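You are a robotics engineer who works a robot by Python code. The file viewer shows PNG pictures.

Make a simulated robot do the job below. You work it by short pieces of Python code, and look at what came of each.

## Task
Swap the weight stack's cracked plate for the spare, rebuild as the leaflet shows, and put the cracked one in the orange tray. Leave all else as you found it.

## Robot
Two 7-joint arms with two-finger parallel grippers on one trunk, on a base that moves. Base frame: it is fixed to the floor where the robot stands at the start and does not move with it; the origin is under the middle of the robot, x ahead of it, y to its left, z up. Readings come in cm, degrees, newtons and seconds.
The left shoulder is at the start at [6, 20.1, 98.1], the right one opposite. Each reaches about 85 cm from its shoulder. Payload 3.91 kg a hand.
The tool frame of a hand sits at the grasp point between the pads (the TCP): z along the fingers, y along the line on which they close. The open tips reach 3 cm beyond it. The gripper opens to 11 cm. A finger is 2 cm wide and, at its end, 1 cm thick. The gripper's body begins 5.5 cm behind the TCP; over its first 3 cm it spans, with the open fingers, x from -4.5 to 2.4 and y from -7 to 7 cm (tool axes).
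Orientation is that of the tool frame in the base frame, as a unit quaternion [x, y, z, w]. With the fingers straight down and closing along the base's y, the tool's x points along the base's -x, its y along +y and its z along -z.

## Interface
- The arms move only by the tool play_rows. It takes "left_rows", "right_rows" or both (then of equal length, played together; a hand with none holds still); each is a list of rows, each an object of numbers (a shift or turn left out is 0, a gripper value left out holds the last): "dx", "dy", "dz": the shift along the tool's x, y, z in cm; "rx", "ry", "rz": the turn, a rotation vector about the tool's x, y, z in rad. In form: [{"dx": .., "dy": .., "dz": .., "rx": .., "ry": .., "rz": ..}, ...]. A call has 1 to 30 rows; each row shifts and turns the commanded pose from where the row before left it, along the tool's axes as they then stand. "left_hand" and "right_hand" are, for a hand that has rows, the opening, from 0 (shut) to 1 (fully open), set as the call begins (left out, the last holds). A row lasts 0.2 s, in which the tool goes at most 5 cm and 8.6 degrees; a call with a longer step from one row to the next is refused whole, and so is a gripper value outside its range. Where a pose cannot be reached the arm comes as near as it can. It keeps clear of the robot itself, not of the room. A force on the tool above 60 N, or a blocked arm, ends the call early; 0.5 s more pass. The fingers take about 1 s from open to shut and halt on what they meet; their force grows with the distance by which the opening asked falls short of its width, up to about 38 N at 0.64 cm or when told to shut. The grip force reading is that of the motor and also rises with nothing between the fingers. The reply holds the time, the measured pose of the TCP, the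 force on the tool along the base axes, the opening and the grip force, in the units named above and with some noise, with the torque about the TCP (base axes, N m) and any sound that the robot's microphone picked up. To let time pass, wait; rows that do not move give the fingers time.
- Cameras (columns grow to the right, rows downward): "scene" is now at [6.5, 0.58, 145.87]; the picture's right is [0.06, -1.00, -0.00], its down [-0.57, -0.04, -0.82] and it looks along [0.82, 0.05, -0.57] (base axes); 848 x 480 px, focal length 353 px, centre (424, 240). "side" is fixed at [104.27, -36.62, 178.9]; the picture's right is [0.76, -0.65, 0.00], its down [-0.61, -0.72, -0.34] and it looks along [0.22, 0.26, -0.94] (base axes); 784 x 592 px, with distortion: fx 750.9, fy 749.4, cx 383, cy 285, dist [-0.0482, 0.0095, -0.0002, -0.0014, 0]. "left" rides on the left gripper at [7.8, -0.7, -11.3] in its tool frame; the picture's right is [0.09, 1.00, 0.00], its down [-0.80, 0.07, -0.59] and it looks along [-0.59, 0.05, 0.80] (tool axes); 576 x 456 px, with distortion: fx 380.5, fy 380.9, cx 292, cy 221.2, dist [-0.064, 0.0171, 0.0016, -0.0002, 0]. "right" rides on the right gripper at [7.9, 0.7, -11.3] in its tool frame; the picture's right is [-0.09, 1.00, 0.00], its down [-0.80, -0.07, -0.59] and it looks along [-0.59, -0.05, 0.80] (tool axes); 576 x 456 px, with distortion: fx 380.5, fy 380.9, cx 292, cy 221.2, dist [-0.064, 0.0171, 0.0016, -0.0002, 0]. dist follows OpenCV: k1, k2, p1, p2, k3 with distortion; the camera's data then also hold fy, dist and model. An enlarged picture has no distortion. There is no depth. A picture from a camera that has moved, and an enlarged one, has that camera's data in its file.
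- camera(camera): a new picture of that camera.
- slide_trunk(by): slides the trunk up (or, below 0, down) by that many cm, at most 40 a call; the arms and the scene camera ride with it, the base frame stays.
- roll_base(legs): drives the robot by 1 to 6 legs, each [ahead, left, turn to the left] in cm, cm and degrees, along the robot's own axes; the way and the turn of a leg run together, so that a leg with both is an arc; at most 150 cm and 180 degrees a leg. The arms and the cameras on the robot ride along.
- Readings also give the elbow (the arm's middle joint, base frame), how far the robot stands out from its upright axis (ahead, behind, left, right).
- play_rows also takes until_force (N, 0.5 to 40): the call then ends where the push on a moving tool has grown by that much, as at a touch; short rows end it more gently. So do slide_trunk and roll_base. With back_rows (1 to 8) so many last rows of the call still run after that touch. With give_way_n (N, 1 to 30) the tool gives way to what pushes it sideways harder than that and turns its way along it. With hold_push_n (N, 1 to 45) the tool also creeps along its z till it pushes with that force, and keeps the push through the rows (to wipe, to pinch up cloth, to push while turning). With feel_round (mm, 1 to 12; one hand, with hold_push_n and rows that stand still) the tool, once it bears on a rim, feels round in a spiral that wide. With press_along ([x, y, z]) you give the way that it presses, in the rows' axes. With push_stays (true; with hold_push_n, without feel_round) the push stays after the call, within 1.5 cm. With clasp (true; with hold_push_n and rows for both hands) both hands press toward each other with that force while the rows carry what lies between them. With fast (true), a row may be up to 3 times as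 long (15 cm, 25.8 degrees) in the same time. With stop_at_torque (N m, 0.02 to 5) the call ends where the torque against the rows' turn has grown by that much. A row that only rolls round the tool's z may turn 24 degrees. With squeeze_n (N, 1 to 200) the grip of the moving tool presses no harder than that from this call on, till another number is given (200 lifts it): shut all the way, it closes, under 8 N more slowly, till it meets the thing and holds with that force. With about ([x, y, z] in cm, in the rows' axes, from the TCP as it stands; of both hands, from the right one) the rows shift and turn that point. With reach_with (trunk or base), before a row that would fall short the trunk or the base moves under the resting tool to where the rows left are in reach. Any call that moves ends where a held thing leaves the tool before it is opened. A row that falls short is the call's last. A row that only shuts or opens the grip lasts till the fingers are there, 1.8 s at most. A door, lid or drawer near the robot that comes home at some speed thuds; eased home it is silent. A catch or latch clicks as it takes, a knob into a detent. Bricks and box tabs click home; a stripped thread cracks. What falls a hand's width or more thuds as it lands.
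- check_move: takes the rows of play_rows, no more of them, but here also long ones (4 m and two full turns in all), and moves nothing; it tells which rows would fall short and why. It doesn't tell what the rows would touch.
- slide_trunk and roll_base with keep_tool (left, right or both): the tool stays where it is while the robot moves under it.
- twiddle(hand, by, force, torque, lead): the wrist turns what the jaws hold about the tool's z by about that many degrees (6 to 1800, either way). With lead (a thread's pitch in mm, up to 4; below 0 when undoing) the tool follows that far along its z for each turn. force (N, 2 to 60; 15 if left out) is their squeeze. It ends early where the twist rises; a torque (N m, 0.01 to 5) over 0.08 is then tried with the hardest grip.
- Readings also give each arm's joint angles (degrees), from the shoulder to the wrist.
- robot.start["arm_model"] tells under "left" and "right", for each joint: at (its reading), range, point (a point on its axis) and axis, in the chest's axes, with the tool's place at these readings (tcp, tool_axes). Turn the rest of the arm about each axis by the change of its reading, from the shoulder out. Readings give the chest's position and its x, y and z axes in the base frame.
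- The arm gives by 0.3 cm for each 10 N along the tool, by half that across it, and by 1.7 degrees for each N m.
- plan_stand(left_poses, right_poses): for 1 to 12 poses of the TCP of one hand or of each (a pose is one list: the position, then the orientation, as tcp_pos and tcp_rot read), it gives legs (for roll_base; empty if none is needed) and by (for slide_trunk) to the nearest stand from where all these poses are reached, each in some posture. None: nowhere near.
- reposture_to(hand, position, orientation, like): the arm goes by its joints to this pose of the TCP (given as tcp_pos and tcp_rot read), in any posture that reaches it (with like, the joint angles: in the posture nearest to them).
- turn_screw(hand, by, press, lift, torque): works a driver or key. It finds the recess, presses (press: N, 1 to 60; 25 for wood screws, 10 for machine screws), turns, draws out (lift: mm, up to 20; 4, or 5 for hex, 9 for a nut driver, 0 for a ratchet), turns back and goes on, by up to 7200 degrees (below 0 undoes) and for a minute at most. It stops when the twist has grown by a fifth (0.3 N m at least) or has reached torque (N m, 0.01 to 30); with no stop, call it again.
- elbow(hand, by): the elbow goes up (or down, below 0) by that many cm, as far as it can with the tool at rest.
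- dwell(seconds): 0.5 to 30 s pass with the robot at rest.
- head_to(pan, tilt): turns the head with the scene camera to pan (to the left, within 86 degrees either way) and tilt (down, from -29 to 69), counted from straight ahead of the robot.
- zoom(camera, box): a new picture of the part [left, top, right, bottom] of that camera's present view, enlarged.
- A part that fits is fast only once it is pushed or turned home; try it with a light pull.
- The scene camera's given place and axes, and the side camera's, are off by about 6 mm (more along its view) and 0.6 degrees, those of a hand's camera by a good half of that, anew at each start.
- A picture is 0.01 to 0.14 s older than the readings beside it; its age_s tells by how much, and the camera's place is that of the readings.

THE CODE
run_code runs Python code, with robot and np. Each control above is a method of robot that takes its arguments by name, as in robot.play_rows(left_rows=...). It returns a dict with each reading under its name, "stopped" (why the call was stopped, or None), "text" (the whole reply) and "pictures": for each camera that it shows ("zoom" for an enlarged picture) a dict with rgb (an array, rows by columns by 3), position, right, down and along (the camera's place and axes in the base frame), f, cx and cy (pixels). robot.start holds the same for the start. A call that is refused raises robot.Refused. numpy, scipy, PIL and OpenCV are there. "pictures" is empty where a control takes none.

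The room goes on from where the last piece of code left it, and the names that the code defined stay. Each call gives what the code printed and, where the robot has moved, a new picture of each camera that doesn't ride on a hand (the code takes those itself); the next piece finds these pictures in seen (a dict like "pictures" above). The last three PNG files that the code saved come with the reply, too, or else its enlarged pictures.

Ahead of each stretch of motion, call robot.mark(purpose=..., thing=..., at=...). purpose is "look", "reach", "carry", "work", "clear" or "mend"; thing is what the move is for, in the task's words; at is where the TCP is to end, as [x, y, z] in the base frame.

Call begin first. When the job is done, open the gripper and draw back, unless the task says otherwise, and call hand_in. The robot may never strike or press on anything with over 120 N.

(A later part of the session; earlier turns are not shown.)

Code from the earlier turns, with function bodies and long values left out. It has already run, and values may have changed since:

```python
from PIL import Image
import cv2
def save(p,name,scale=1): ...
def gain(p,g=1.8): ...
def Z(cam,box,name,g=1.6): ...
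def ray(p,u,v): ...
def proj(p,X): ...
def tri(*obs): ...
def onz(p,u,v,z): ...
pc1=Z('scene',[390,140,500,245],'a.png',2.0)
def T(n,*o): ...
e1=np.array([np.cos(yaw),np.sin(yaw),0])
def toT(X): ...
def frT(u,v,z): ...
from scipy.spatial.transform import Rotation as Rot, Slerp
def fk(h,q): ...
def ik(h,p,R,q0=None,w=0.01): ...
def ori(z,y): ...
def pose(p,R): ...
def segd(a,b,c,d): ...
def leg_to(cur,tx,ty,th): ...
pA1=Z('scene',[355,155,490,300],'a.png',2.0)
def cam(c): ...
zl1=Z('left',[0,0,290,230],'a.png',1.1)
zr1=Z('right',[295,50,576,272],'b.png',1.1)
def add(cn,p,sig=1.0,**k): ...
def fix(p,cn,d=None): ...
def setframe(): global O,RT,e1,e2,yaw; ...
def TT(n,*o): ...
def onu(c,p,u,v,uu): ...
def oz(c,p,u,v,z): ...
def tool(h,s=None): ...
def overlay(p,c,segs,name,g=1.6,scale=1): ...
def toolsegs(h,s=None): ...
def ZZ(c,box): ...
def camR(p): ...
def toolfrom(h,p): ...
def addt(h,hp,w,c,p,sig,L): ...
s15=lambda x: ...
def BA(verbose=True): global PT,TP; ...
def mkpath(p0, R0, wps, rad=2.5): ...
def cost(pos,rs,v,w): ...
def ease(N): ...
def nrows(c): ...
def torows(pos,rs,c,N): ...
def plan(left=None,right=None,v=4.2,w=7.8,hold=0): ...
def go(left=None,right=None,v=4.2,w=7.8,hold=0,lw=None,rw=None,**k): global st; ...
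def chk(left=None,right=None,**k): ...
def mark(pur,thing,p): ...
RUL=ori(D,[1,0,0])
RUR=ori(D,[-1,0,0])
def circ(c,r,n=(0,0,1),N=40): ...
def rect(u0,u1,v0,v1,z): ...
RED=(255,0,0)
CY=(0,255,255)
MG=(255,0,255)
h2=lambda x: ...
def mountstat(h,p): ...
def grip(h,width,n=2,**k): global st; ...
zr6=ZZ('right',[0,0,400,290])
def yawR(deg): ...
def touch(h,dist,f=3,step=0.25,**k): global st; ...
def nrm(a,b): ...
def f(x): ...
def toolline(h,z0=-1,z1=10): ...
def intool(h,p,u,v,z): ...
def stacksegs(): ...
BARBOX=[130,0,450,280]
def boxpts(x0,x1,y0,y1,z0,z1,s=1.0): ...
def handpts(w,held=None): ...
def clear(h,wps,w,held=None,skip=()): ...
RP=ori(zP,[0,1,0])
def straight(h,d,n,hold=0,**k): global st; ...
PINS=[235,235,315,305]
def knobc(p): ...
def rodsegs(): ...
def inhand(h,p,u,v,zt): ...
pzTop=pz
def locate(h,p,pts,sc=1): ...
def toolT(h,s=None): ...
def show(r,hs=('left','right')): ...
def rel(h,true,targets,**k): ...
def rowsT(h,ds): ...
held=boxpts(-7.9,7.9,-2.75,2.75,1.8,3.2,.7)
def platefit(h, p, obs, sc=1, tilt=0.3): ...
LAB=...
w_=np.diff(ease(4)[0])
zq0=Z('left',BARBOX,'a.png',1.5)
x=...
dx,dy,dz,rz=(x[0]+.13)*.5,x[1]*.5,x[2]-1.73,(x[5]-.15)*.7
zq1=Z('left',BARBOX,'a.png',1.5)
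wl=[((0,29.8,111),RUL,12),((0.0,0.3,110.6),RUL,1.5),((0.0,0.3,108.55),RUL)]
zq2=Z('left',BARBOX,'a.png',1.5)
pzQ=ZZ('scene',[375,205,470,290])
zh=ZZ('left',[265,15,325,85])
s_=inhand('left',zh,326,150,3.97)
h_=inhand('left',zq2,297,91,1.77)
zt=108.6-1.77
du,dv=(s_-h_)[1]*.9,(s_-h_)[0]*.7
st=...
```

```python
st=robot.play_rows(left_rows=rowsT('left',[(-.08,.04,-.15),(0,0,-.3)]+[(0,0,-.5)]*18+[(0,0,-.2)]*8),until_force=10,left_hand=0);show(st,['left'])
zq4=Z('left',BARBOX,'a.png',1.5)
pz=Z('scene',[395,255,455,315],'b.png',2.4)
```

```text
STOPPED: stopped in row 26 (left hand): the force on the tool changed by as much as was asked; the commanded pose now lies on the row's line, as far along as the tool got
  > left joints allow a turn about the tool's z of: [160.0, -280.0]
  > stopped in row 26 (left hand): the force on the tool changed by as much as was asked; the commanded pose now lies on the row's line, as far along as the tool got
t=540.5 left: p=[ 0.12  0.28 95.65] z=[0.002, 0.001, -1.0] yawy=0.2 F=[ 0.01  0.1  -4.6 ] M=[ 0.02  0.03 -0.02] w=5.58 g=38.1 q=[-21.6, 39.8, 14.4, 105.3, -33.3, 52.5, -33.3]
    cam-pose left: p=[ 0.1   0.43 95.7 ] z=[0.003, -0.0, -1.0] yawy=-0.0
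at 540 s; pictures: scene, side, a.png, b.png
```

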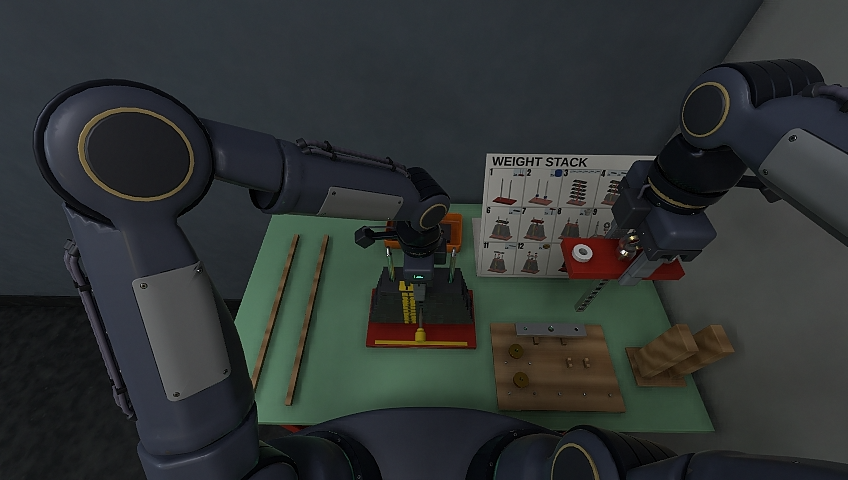

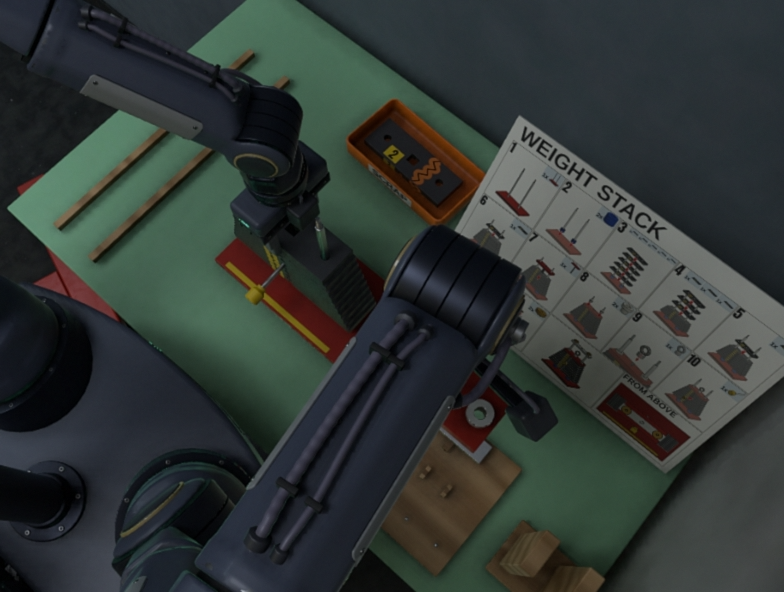

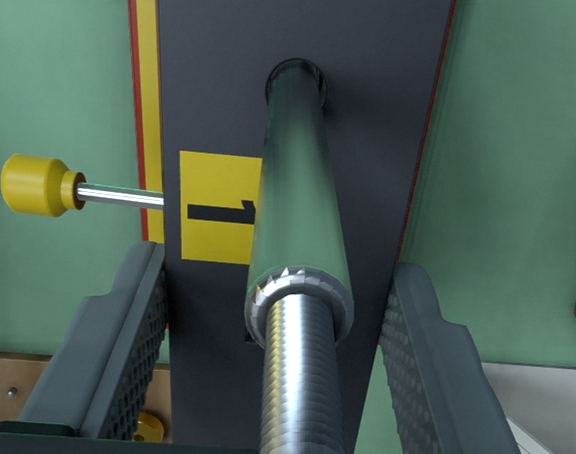

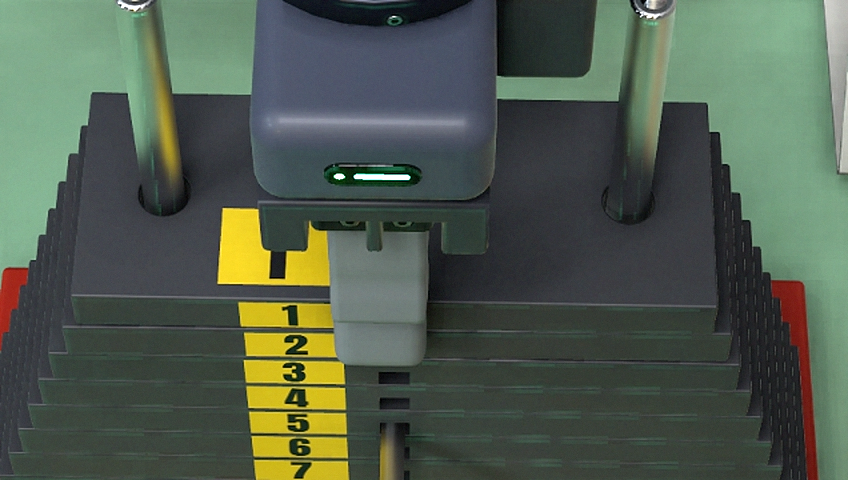

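```python
p=toolT('left')[0]
mark('clear','plate 1',p)
grip('left',7.4,n=1)
t_=np.radians(36);az=np.radians(-72)
zL=np.array([np.sin(t_)*np.cos(az),np.sin(t_)*np.sin(az),-np.cos(t_)]);RLp=ori(zL,[-np.sin(az),np.cos(az),0])
pL=np.array([-7.5,24,107]);camL=pL+RLp@[7.8,-.7,-11.3];dd=RLp.T@(np.array([0,0,95])-camL);print(camL,np.degrees(np.arctan2(-dd[0],dd[2])),np.degrees(np.arctan2(dd[1],np.hypot(dd[0],dd[2]))))
wl=[((p[0],p[1],110.5),RUL,3),((-3,12,111),Slerp([0,1],Rot.from_matrix([RUL,RLp]))(.35).as_matrix(),6),(pL,RLp)]
wr=[((-6.5,-0.1,114.8),RUR,5),((0,-0.1,114.4),RUR,1),((0,-0.1,112.6),RUR)]
clear('left',wl,7.4,skip=('top','eye','upper'))
heldT=np.vstack([boxpts(-7.3,7.3,-2.75,2.75,1.0,3.3,.7),boxpts(-.7,.7,-.6,.6,3.3,17.6,.7)])
clear('right',wr,5.6,heldT,skip=('top','eye'))
rl=plan(left=wl,v=3.8)['left_rows'];rr_=plan(right=wr,v=3.0)['right_rows'];k=max(len(rl)-4,0);N=max(len(rl),k+len(rr_));Zr=dict(dz=0.)
A_=dict(left_rows=rl+[Zr]*(N-len(rl)),right_rows=[Zr]*k+rr_+[Zr]*(N-k-len(rr_)));print(len(rl),len(rr_),N,robot.check_move(**A_)['text'])
```

```text
> left joints allow a turn about the tool's z of: [160.0, -280.0]
t=541.2 left: p=[ 0.14  0.28 95.7 ] z=[0.002, 0.001, -1.0] yawy=0.2 F=[-0.13 -0.18  0.4 ] M=[ 0.03 -0.02 -0.02] w=7.4 g=0.0 q=[-21.5, 39.9, 14.4, 105.1, -33.3, 52.6, -33.4]
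    cam-pose left: p=[ 0.12  0.43 95.74] z=[0.002, -0.0, -1.0] yawy=-0.0
[-12.17  36.1  111.56] 30.509027188496024 0.574507925445124
{('wrist', 'rodL'): (np.float64(0.47), 0.0), ('body', 'rodR'): (np.float64(0.83), 0.0), ('wrist', 'rodR'): (np.float64(1.25), 0.0), ('cam', 'rodL'): (np.float64(1.58), 0.0), ('body', 'rodL'): (np.float64(2.26), 0.04)}
{('held', 'upper'): (np.float64(1.3), 3.0)}
14 15 25 every row is in reach
at 541 s; pictures: scene, side
```

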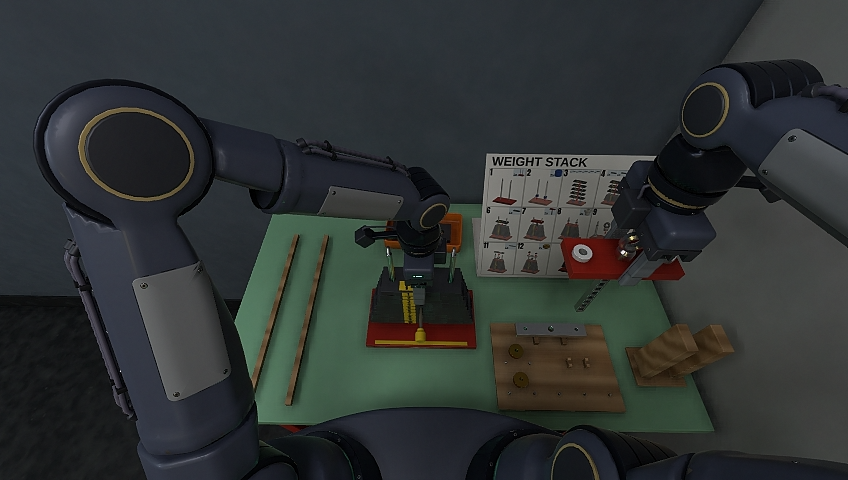

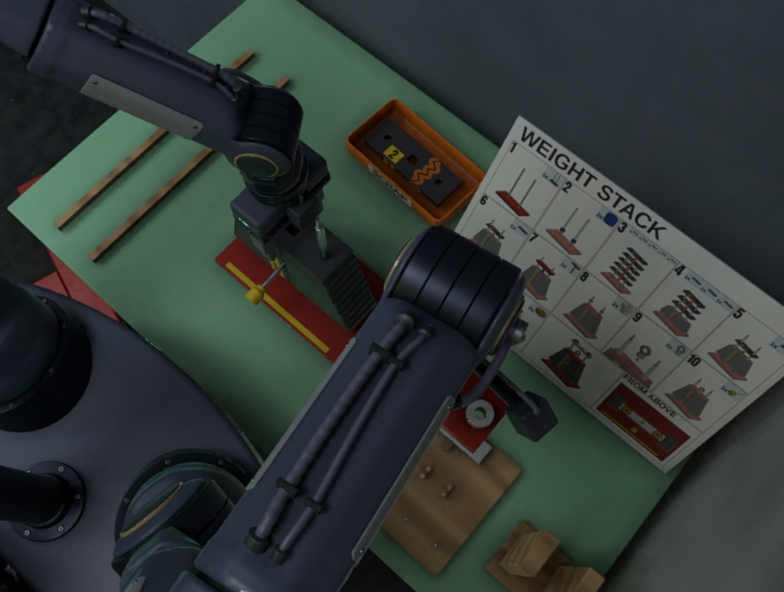

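```python
pst=Z('scene',[560,270,620,320],'c.png',2.6)
mark('carry','top plate',(0,-0.1,97))
st=robot.play_rows(**A_,right_hand=0);show(st)
pq=Z('scene',[395,250,455,300],'b.png',2.4)
zl7=Z('left',[200,110,390,260],'a.png',1.6)
```

```text
> left joints allow a turn about the tool's z of: [70.0, -280.0]
  > right joints allow a turn about the tool's z of: [220.0, -160.0]
t=547.4 left: p=[ -7.68  23.9  106.91] z=[0.183, -0.558, -0.809] yawy=18.2 F=[-0.34  0.46 -1.  ] M=[ 0.01  0.01 -0.03] w=7.4 g=0.0 q=[15.2, -5.9, -6.5, 122.0, 19.0, 61.3, -105.7]
t=547.4 right: p=[  0.12  -0.12 112.52] z=[-0.004, 0.002, -1.0] yawy=-180.0 F=[ -0.18   0.13 -10.2 ] M=[ 0.03 -0.01  0.02] w=5.55 g=37.7 q=[-17.4, 29.7, 31.4, 89.1, -28.6, 82.2, -33.0]
    cam-pose left: p=[ -7.72  23.91 106.79] z=[0.182, -0.56, -0.808] yawy=18.0
    cam-pose right: p=[ -0.    -0.06 112.58] z=[-0.003, -0.001, -1.0] yawy=-179.8
at 547 s; pictures: scene, side, c.png, b.png, a.png
```

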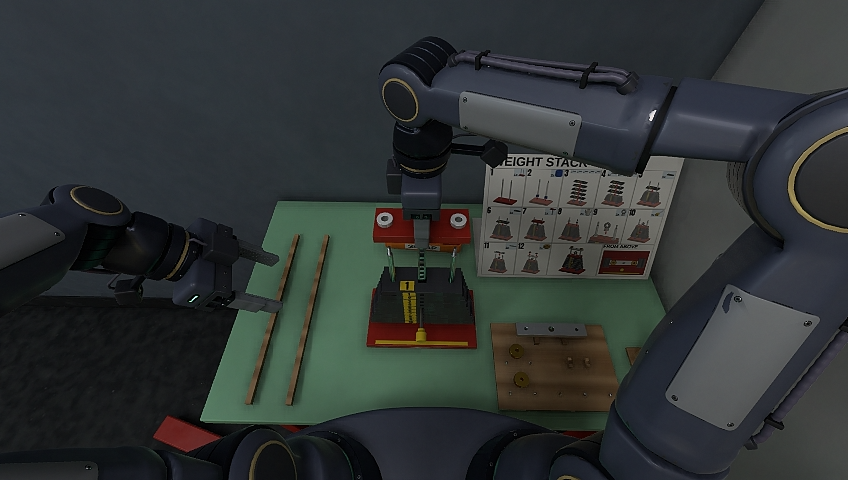

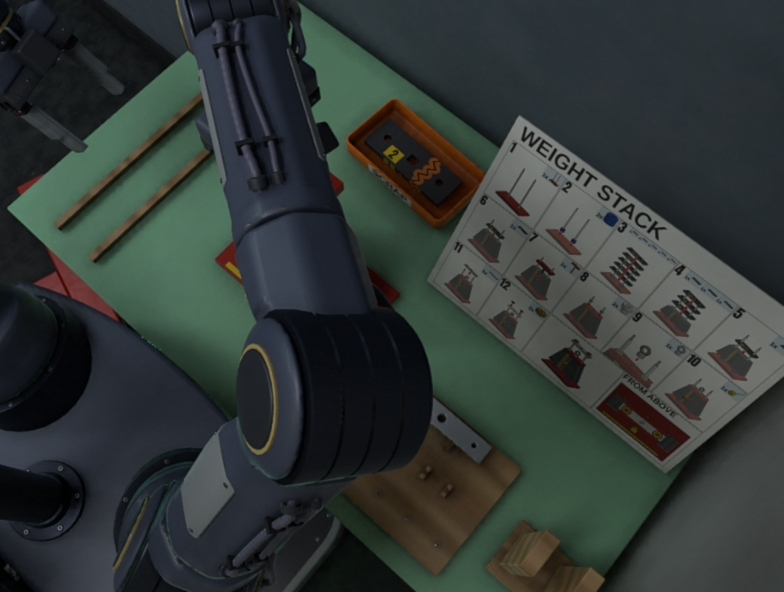

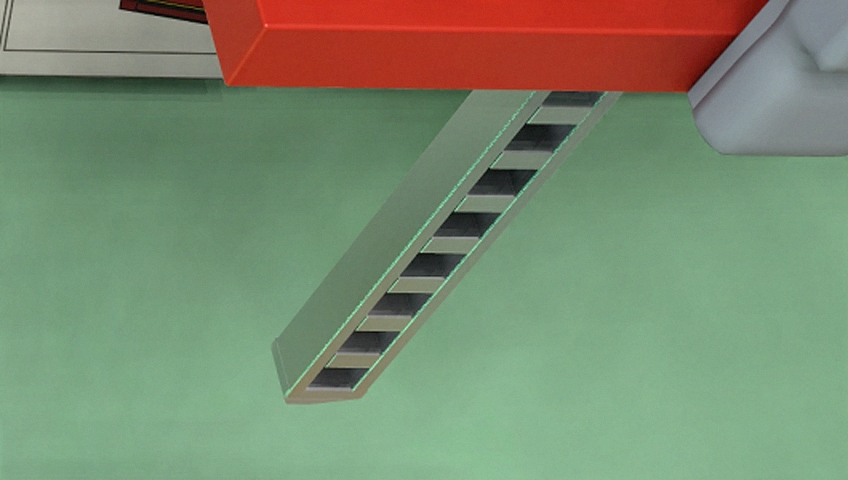

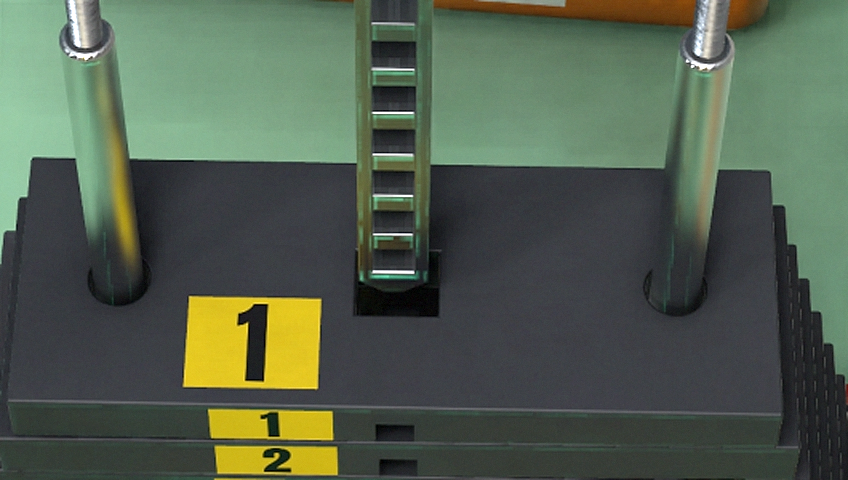

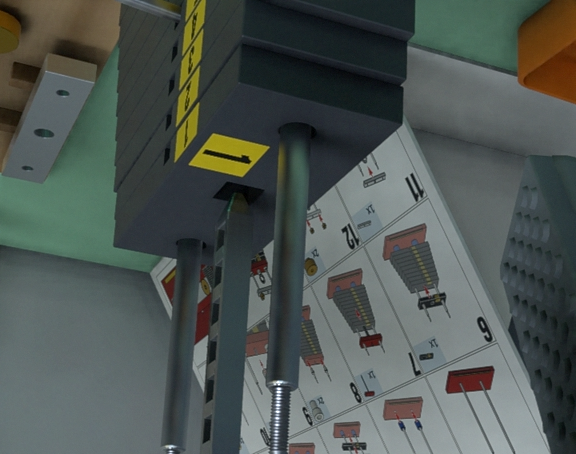

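```python
st=robot.play_rows(right_rows=rowsT('right',[(0,-.04,-.2),(0,0,-.25)]+[(0,0,-.3)]*4+[(0,0,-.45)]*6),until_force=5,right_hand=0);show(st,['right'])
pz=Z('scene',[365,200,485,310],'b.png',2.4)
zt4=Z('right',BARBOX,'a.png',1.3)
zl7=Z('left',[190,130,390,290],'c.png',1.6)
```

```text
> right joints allow a turn about the tool's z of: [280.0, -170.0]
t=550.2 right: p=[  0.06  -0.18 108.07] z=[-0.004, 0.002, -1.0] yawy=-180.0 F=[ -0.33  -0.86 -10.1 ] M=[-0.02 -0.02  0.01] w=5.55 g=38.0 q=[-16.3, 31.6, 30.0, 94.8, -30.4, 74.9, -31.5]
    cam-pose right: p=[ -0.02  -0.15 108.14] z=[-0.003, 0.001, -1.0] yawy=-180.0
at 550 s; pictures: scene, side, b.png, a.png, c.png
```

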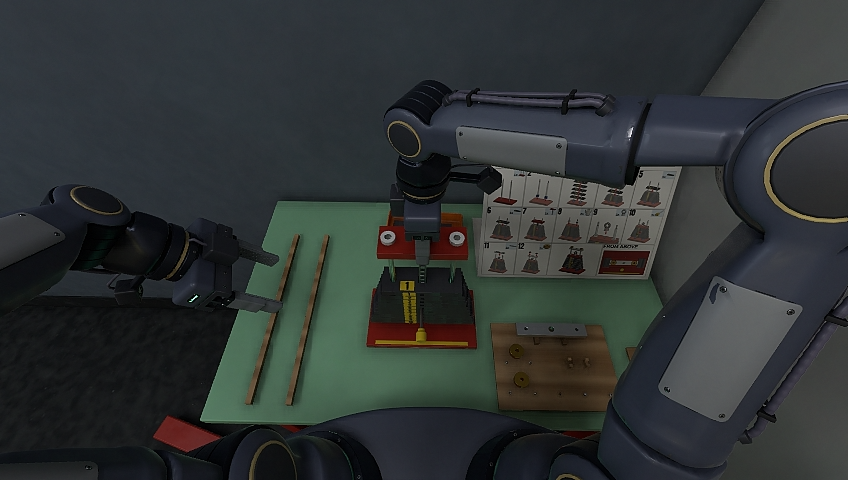

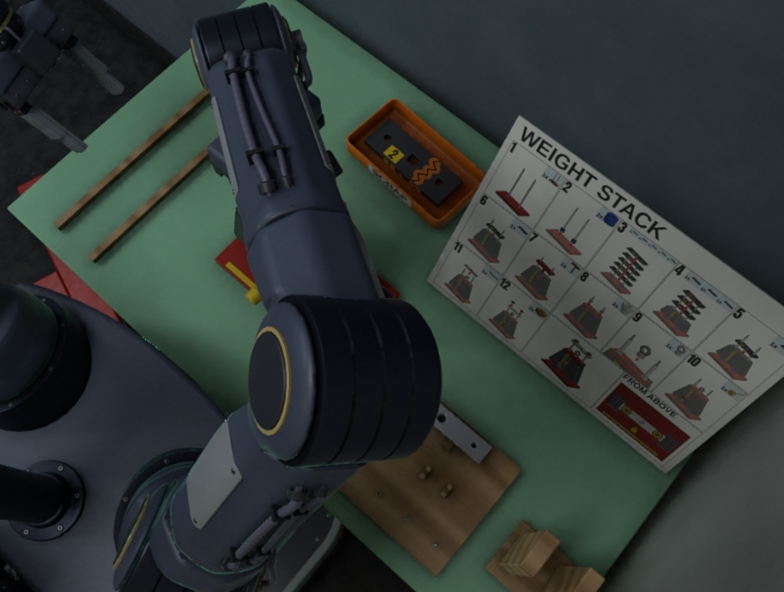

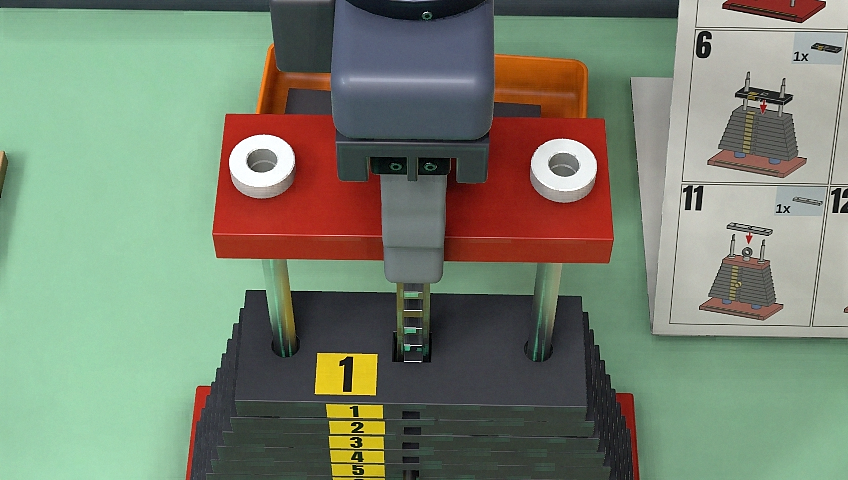

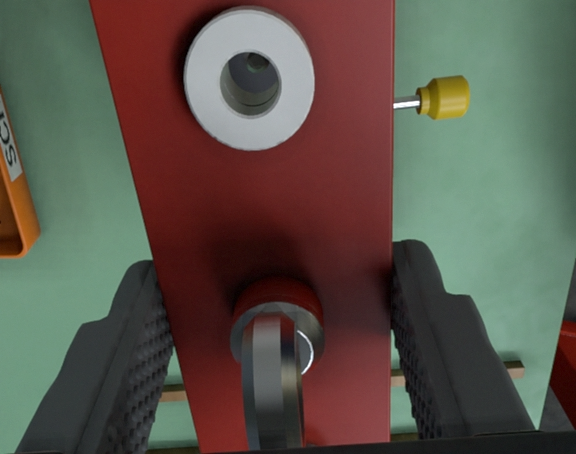

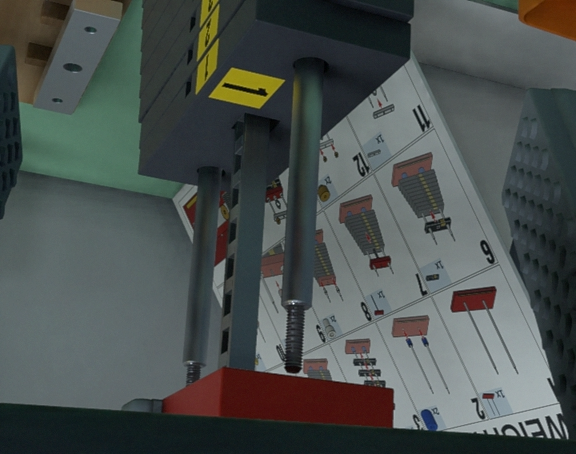

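```python
print('stud',inhand('right',zt4,257,62,3.48),'bush',inhand('right',zt4,250,79,0.85))
zt=108.1-0.85
print('scene bush',oz('scene',pz,262,159,zt),oz('scene',pz,563,164,zt))
print('ref hi',oz('scene',pzTop,265,99,113.35-.85),oz('scene',pzTop,564,104,113.35-.85))
print('studs',oz('scene',pzTop,279,228,104.62),oz('scene',pzTop,545,232,104.62))
```

```text
stud [5.35 0.02 3.48] bush [5.53 0.02 0.85]
scene bush [  0.07   5.48 107.25] [  0.07  -5.54 107.25]
ref hi [  0.16   5.48 112.5 ] [  0.15  -5.58 112.5 ]
studs [ -0.11   5.53 104.62] [ -0.09  -5.47 104.62]
at 550 s; pictures: none, as the robot has not moved
```

```python
st=robot.play_rows(right_rows=rowsT('right',[(-.02,.07,-.2)]+[(0,0,-.3)]*10),until_force=5,right_hand=0);show(st,['right'])
pz=Z('scene',[365,200,485,310],'b.png',2.4)
zt4=Z('right',BARBOX,'a.png',1.3)
```

```text
> right joints allow a turn about the tool's z of: [280.0, -160.0]
t=552.8 right: p=[  0.13  -0.07 104.88] z=[-0.004, -0.001, -1.0] yawy=-180.0 F=[ -0.25  -0.97 -11.  ] M=[-0.05 -0.01 -0.03] w=5.55 g=37.9 q=[-16.0, 33.9, 28.6, 97.7, -32.3, 70.1, -30.1]
    cam-pose right: p=[  0.11   0.05 104.9 ] z=[-0.004, -0.002, -1.0] yawy=-180.0
at 553 s; pictures: scene, side, b.png, a.png
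```

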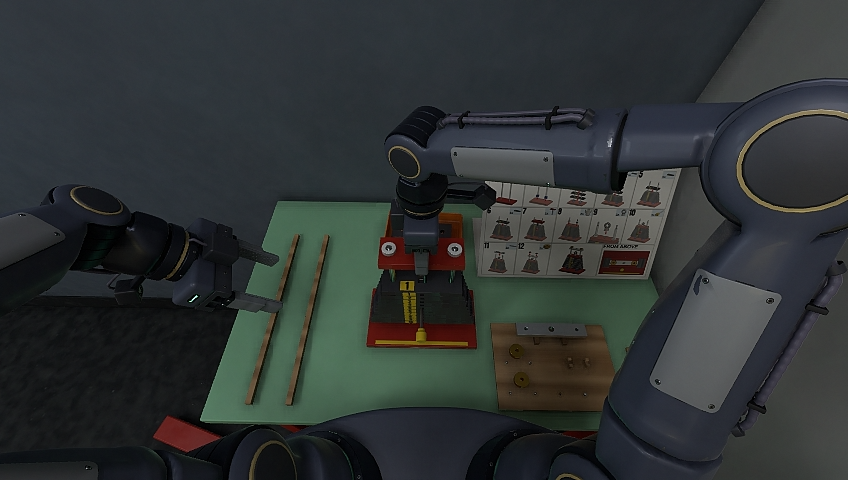

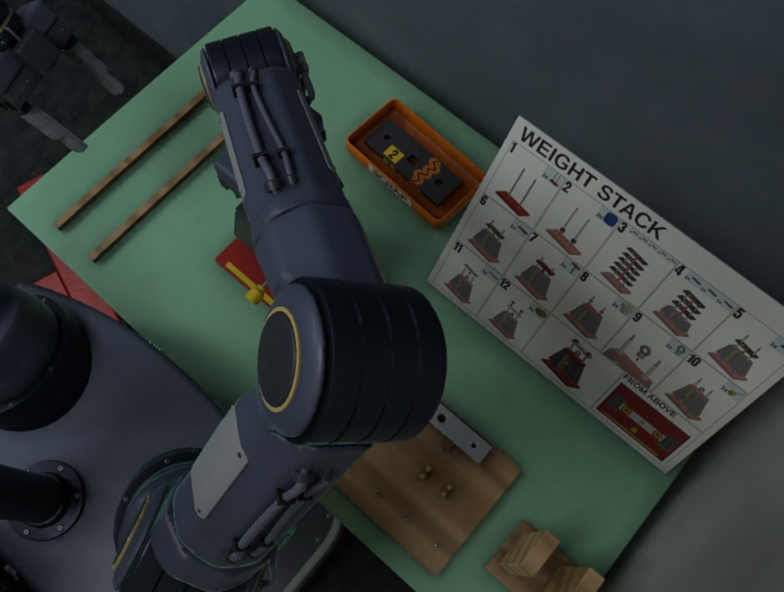

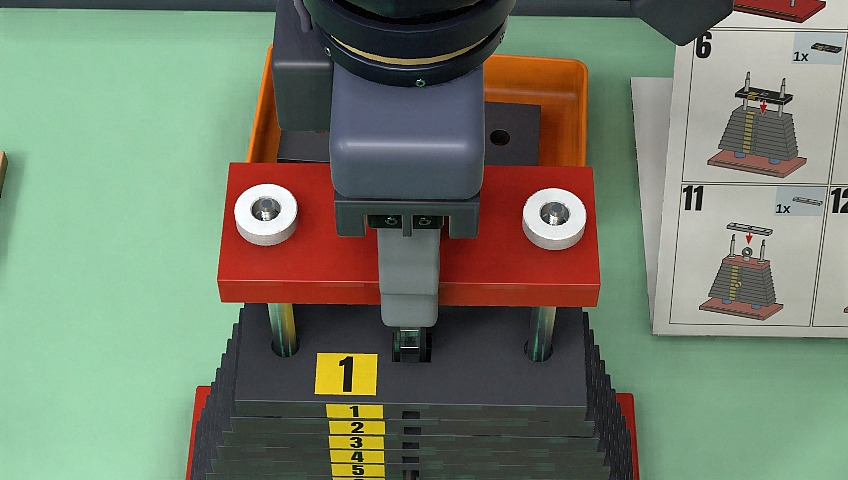

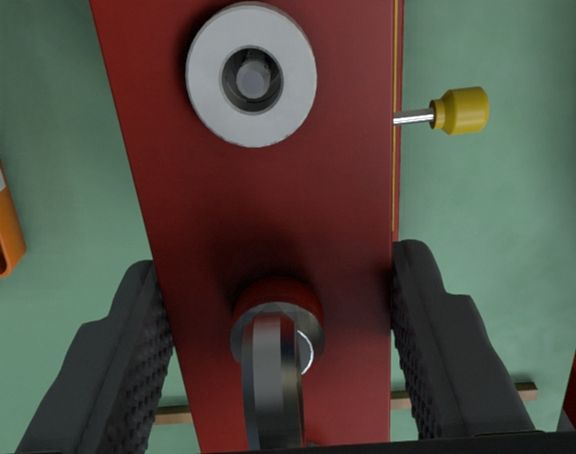

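```python
st=robot.play_rows(right_rows=rowsT('right',[(-.03,-.05,-.3)]+[(0,0,-.5)]*14+[(0,0,-.2)]*7),until_force=9,right_hand=0);show(st,['right'])
pz=Z('scene',[395,255,455,300],'b.png',2.4)
zt4=Z('right',BARBOX,'a.png',1.3)
zl7=Z('left',[160,60,390,260],'c.png',1.8)
```

```text
STOPPED: stopped in row 22 (right hand): the force on the tool changed by as much as was asked; the commanded pose now lies on the row's line, as far along as the tool got
  > right joints allow a turn about the tool's z of: [280.0, -170.0]
  > stopped in row 22 (right hand): the force on the tool changed by as much as was asked; the commanded pose now lies on the row's line, as far along as the tool got
t=557.6 right: p=[ 0.07 -0.18 97.05] z=[-0.002, -0.001, -1.0] yawy=-180.0 F=[-0.01 -0.1  -9.5 ] M=[-0.01 -0.06  0.01] w=5.55 g=38.0 q=[-14.3, 41.0, 25.7, 103.9, -39.3, 58.3, -25.4]
    cam-pose right: p=[ 0.02 -0.07 97.05] z=[-0.002, 0.0, -1.0] yawy=-180.0
at 558 s; pictures: scene, side, b.png, a.png, c.png
```

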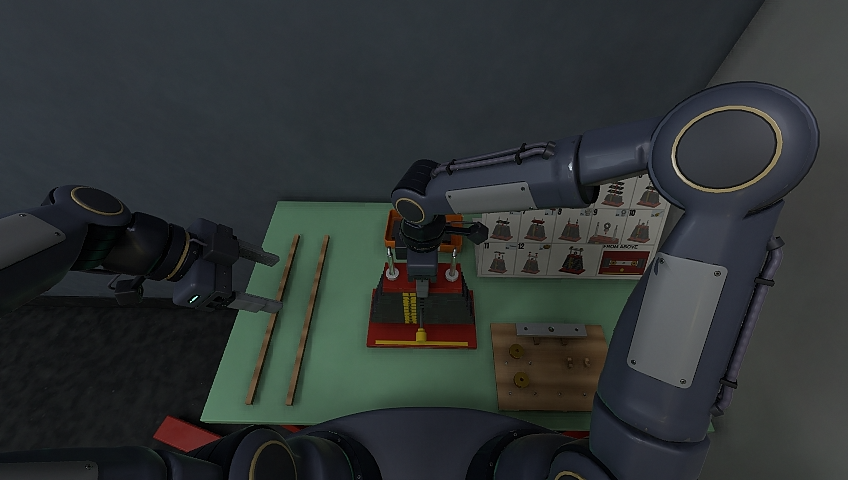

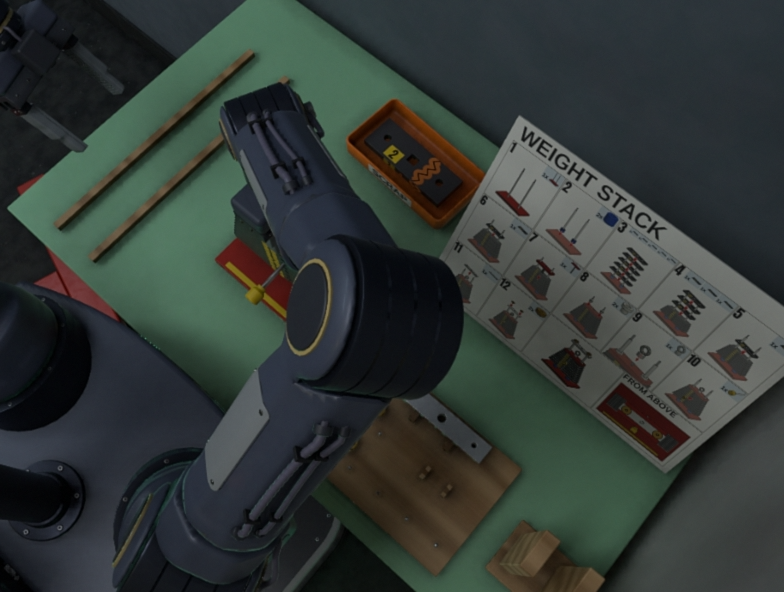

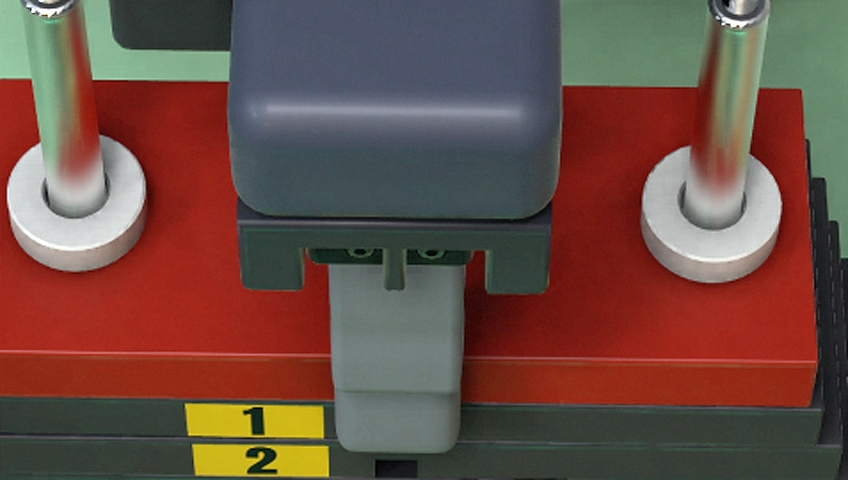

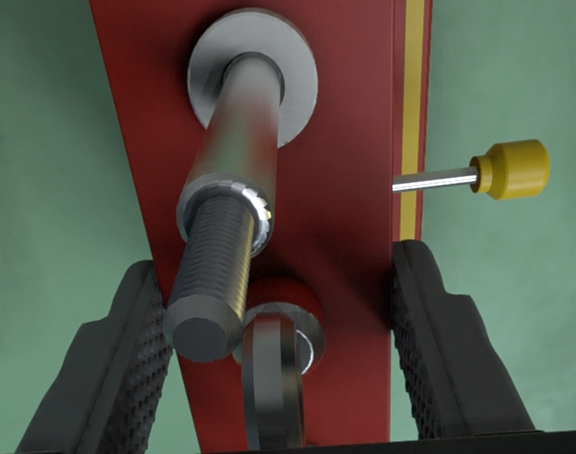

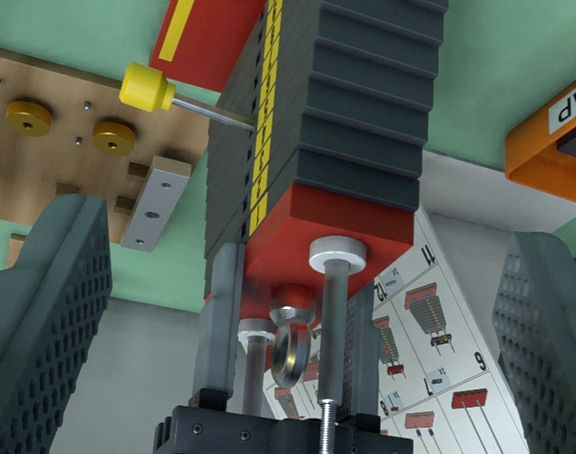

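```python
zb=ZZ('left',[255,145,335,205]);save(gain(zb,1.8),'a.png',1.5)
def crop(p,X,r,s=6,c='scene'):
    u,v=proj(fix(p,c),frT(*X));u,v=int(u),int(v);a=p['rgb'][max(v-r,0):v+r,max(u-r,0):u+r];return cv2.resize(gain(a,1.8),(400,400),interpolation=cv2.INTER_CUBIC)
Image.fromarray(np.vstack([np.hstack([crop(pA1,(0,5.5,96),40),crop(pA1,(0,-5.5,96),40),crop(pc1,(0,5.5,96),28)]),np.hstack([crop(zl1,(0,5.5,96),50,c='left'),crop(zr1,(0,-5.5,96),50,c='right'),crop(zr6,(0,5.5,96),45,c='right')])])).save('b.png')
sg=[(circ((0,5.5,z),1.2),c) for z,c in((95.5,RED),(96.1,MG))]+[(rect(-2.75,2.75,-7.25,7.25,95.5),CY)]
overlay(zb,'left',sg,'c.png',1.8,1.5)
```

```text
at 558 s; pictures: a.png, b.png, c.png
```

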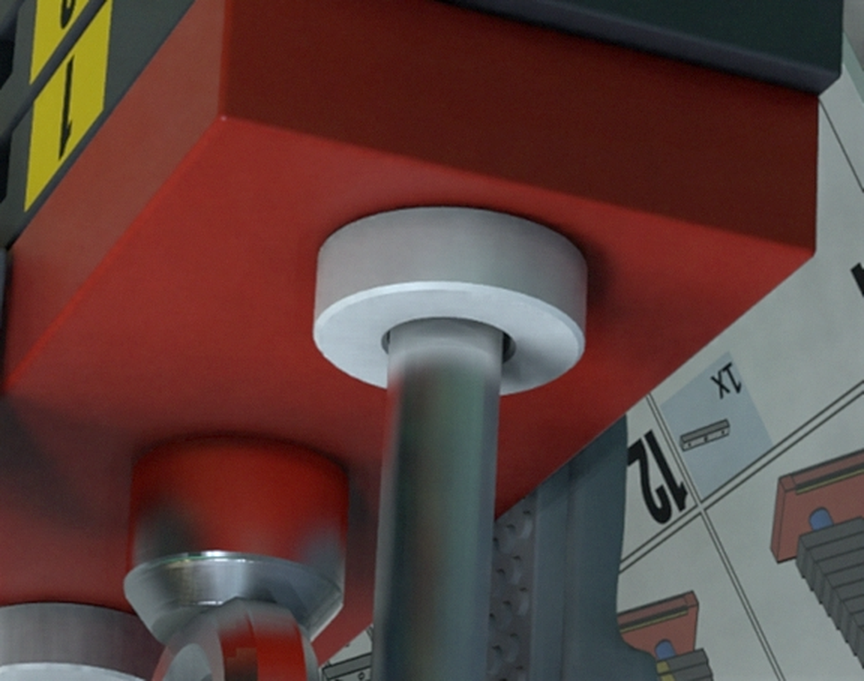

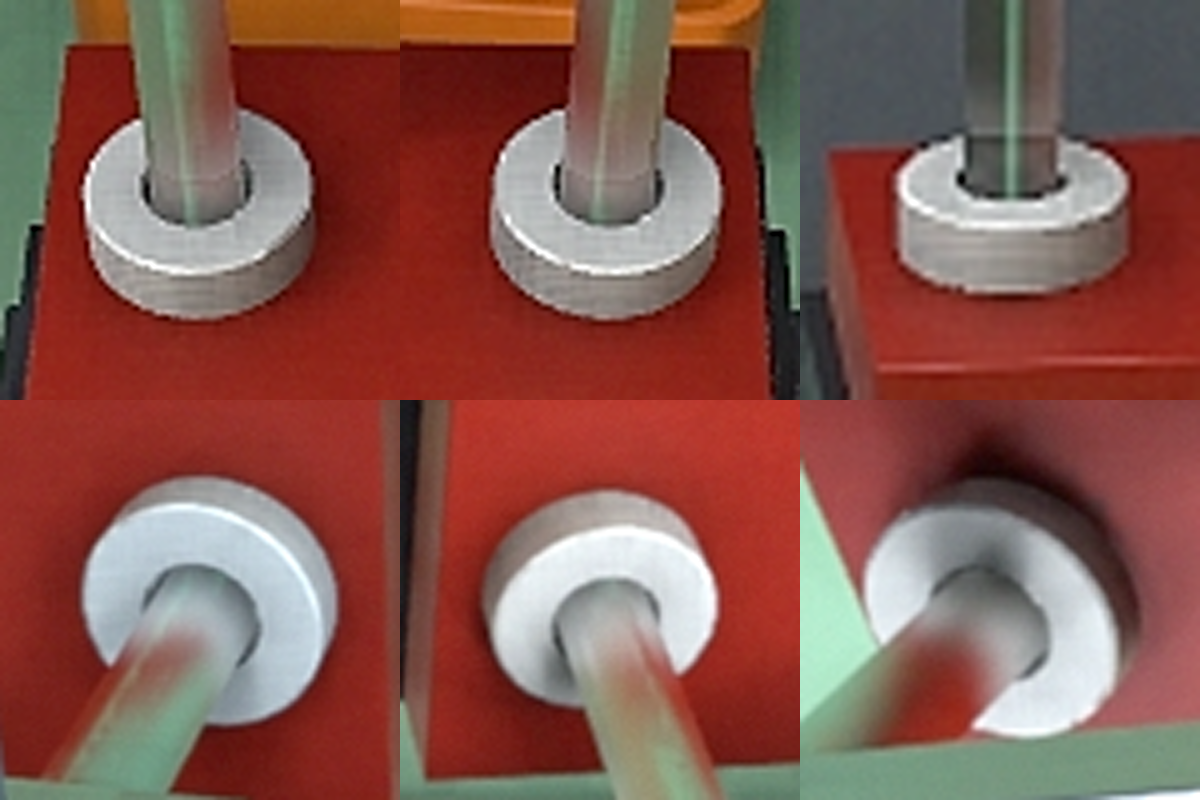

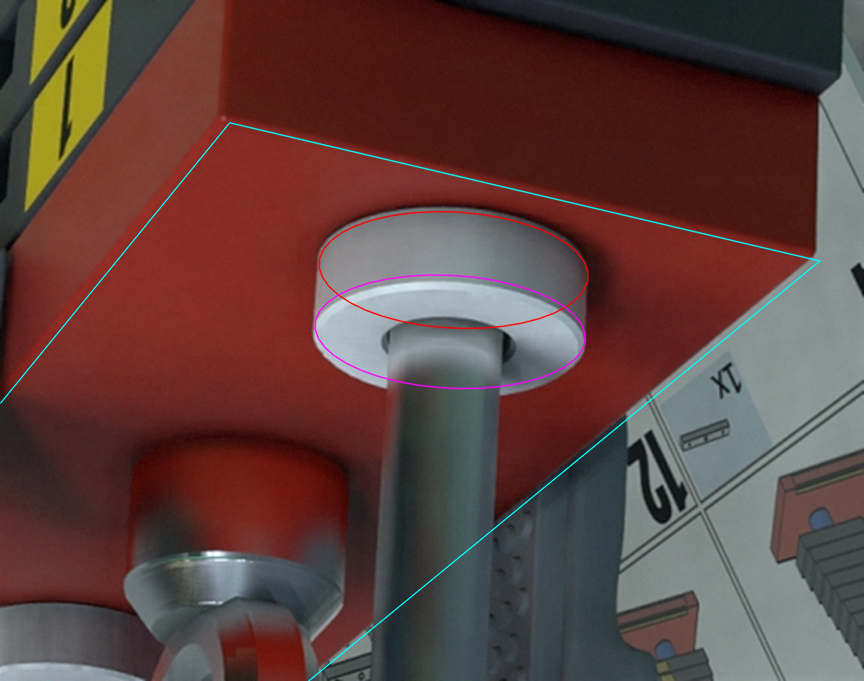

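```python
p=toolT('right')[0]
mark('clear','top plate',(p[0],p[1],105))
grip('right',7.0,n=1)
go(right=[((p[0],p[1],105),RUR)])
if not st['stopped']:
    cur=st['robot x, y, heading'];t=np.array([cur[0],cur[1],0])-7.5*e1
    mark('reach','pin',(-7.5,0,105))
    st=robot.roll_base(legs=[leg_to(cur,t[0],t[1],cur[2])]);show(st);print(toT([*st['robot x, y, heading'][:2],0]))
pq3=Z('side',PINS,'a.png',1.8)
zl8=Z('left',[200,40,480,280],'b.png',1.8)
```

```text
> right joints allow a turn about the tool's z of: [280.0, -170.0]
t=558.6 right: p=[ 0.09 -0.14 96.95] z=[-0.004, -0.001, -1.0] yawy=-180.0 F=[-0.09  0.72  0.  ] M=[ 0.02 -0.01  0.  ] w=6.99 g=0.0 q=[-14.4, 41.0, 25.7, 103.9, -39.3, 58.3, -25.3]
    cam-pose right: p=[-0.15 -0.17 97.  ] z=[-0.005, -0.001, -1.0] yawy=-179.9
  > right joints allow a turn about the tool's z of: [280.0, -170.0]
t=559.8 right: p=[ -0.1   -0.46 105.06] z=[0.003, -0.0, -1.0] yawy=-180.0 F=[-0.01 -1.41  0.2 ] M=[-0.01  0.    0.01] w=6.99 g=0.1 q=[-15.3, 33.4, 29.5, 98.6, -32.9, 69.8, -29.6]
    cam-pose right: p=[ -0.26  -0.15 105.14] z=[0.003, -0.002, -1.0] yawy=180.0
t=561.2 left: p=[-15.47  23.8  106.91] z=[0.184, -0.56, -0.808] yawy=18.1 F=[ 0.96  0.36 -0.2 ] M=[-0.01  0.02 -0.01] w=7.4 g=0.1 q=[15.2, -5.7, -6.5, 122.1, 19.0, 61.1, -105.8]
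t=561.2 right: p=[ -7.89  -0.26 105.1 ] z=[0.003, -0.0, -1.0] yawy=-180.0 F=[0.16 0.38 0.3 ] M=[ 0.    0.01 -0.01] w=6.99 g=0.1 q=[-15.4, 33.5, 29.5, 98.5, -32.9, 69.9, -29.6]
    cam-pose left: p=[-15.34  23.86 107.06] z=[0.184, -0.561, -0.807] yawy=18.1
    cam-pose right: p=[ -7.83  -0.14 105.24] z=[0.005, -0.001, -1.0] yawy=-179.9
[-46.82  -0.99   0.  ]
at 561 s; pictures: scene, side, a.png, b.png
```

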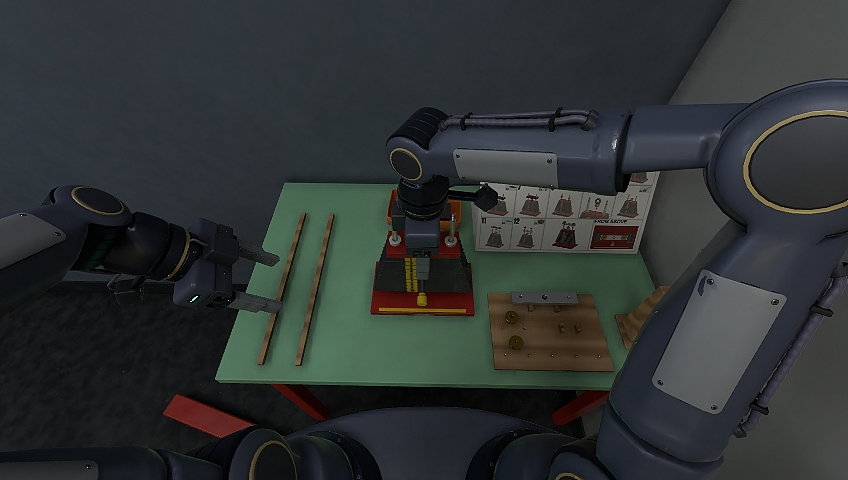

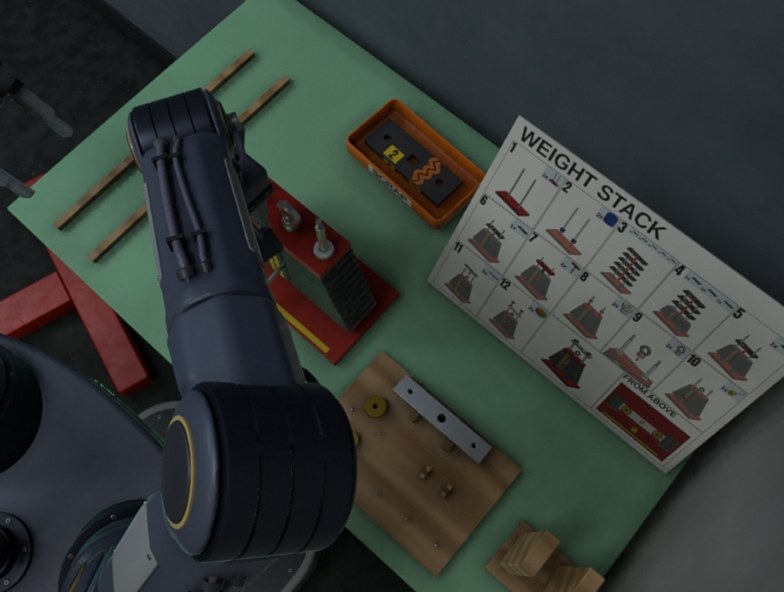

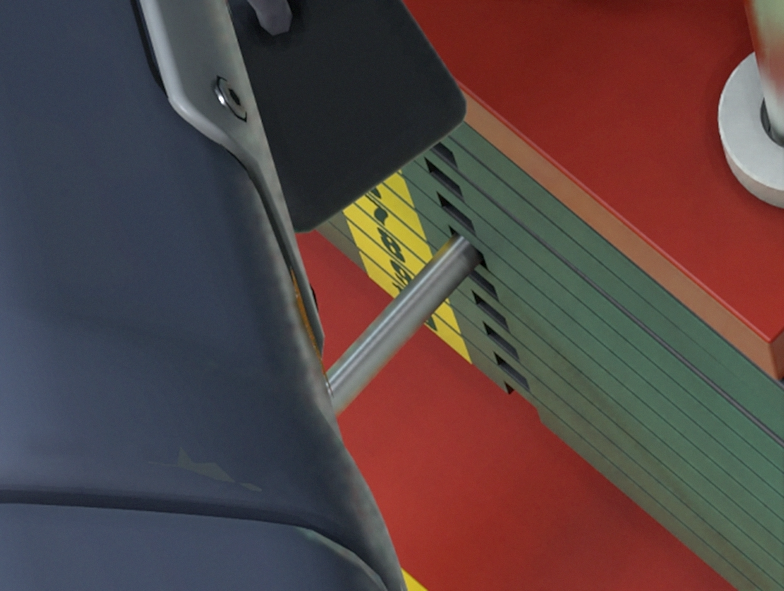

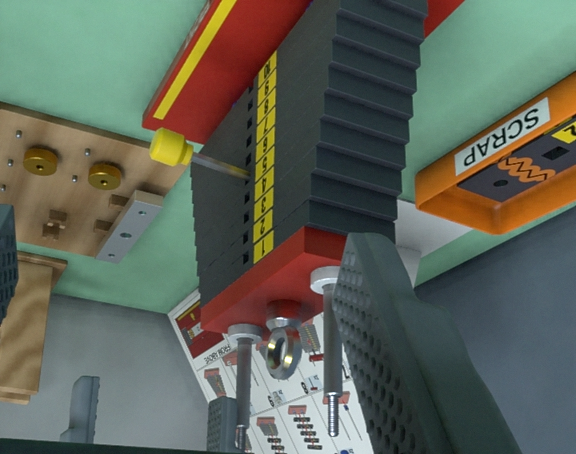

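```python
th2=np.radians(35.2);zP2=np.array([np.sin(th2),0,-np.cos(th2)]);RP2=ori(zP2,[0,1,0]);gP2=np.array([-10.05,0,88.45])
p,R=toolT('right');Rm=Slerp([0,1],Rot.from_matrix([R,RP2]))
wr=[((-12.5,0,100),Rm(.55).as_matrix(),4),(gP2-3.5*zP2,RP2)]
clear('right',wr+[(gP2,RP2)],4.0)
chk(right=wr+[(gP2,RP2),(gP2+[0,0,.4],RP),(gP2+[4.2,0,.4],RP)])
mark('reach','pin',gP2)
go(right=wr,rw=4.0)
K=np.array([-8.68,0,86.8])
kn=[(circ(K+[u,0,.056*u],1.0,(1,0,.056)),RED) for u in(1.05,-.5)]
zp0=ZZ('right',[200,90,390,240]);overlay(zp0,'right',kn+toolline('right'),'a.png',1.5,1.5)
zl8=Z('left',[230,80,380,200],'b.png',1.8)
```

```text
{}
18 rows: every row is in reach
  > right joints allow a turn about the tool's z of: [30.0, -320.0]
t=564.8 right: p=[-12.02   0.01  91.27] z=[0.578, 0.003, -0.816] yawy=90.1 F=[ 0.64 -1.11 -0.5 ] M=[0.   0.01 0.  ] w=4.0 g=0.0 q=[-55.6, 45.2, -8.3, 131.3, -100.0, 33.8, 144.2]
    cam-pose right: p=[-12.04   0.    91.4 ] z=[0.577, 0.002, -0.817] yawy=90.1
at 565 s; pictures: scene, side, a.png, b.png
```

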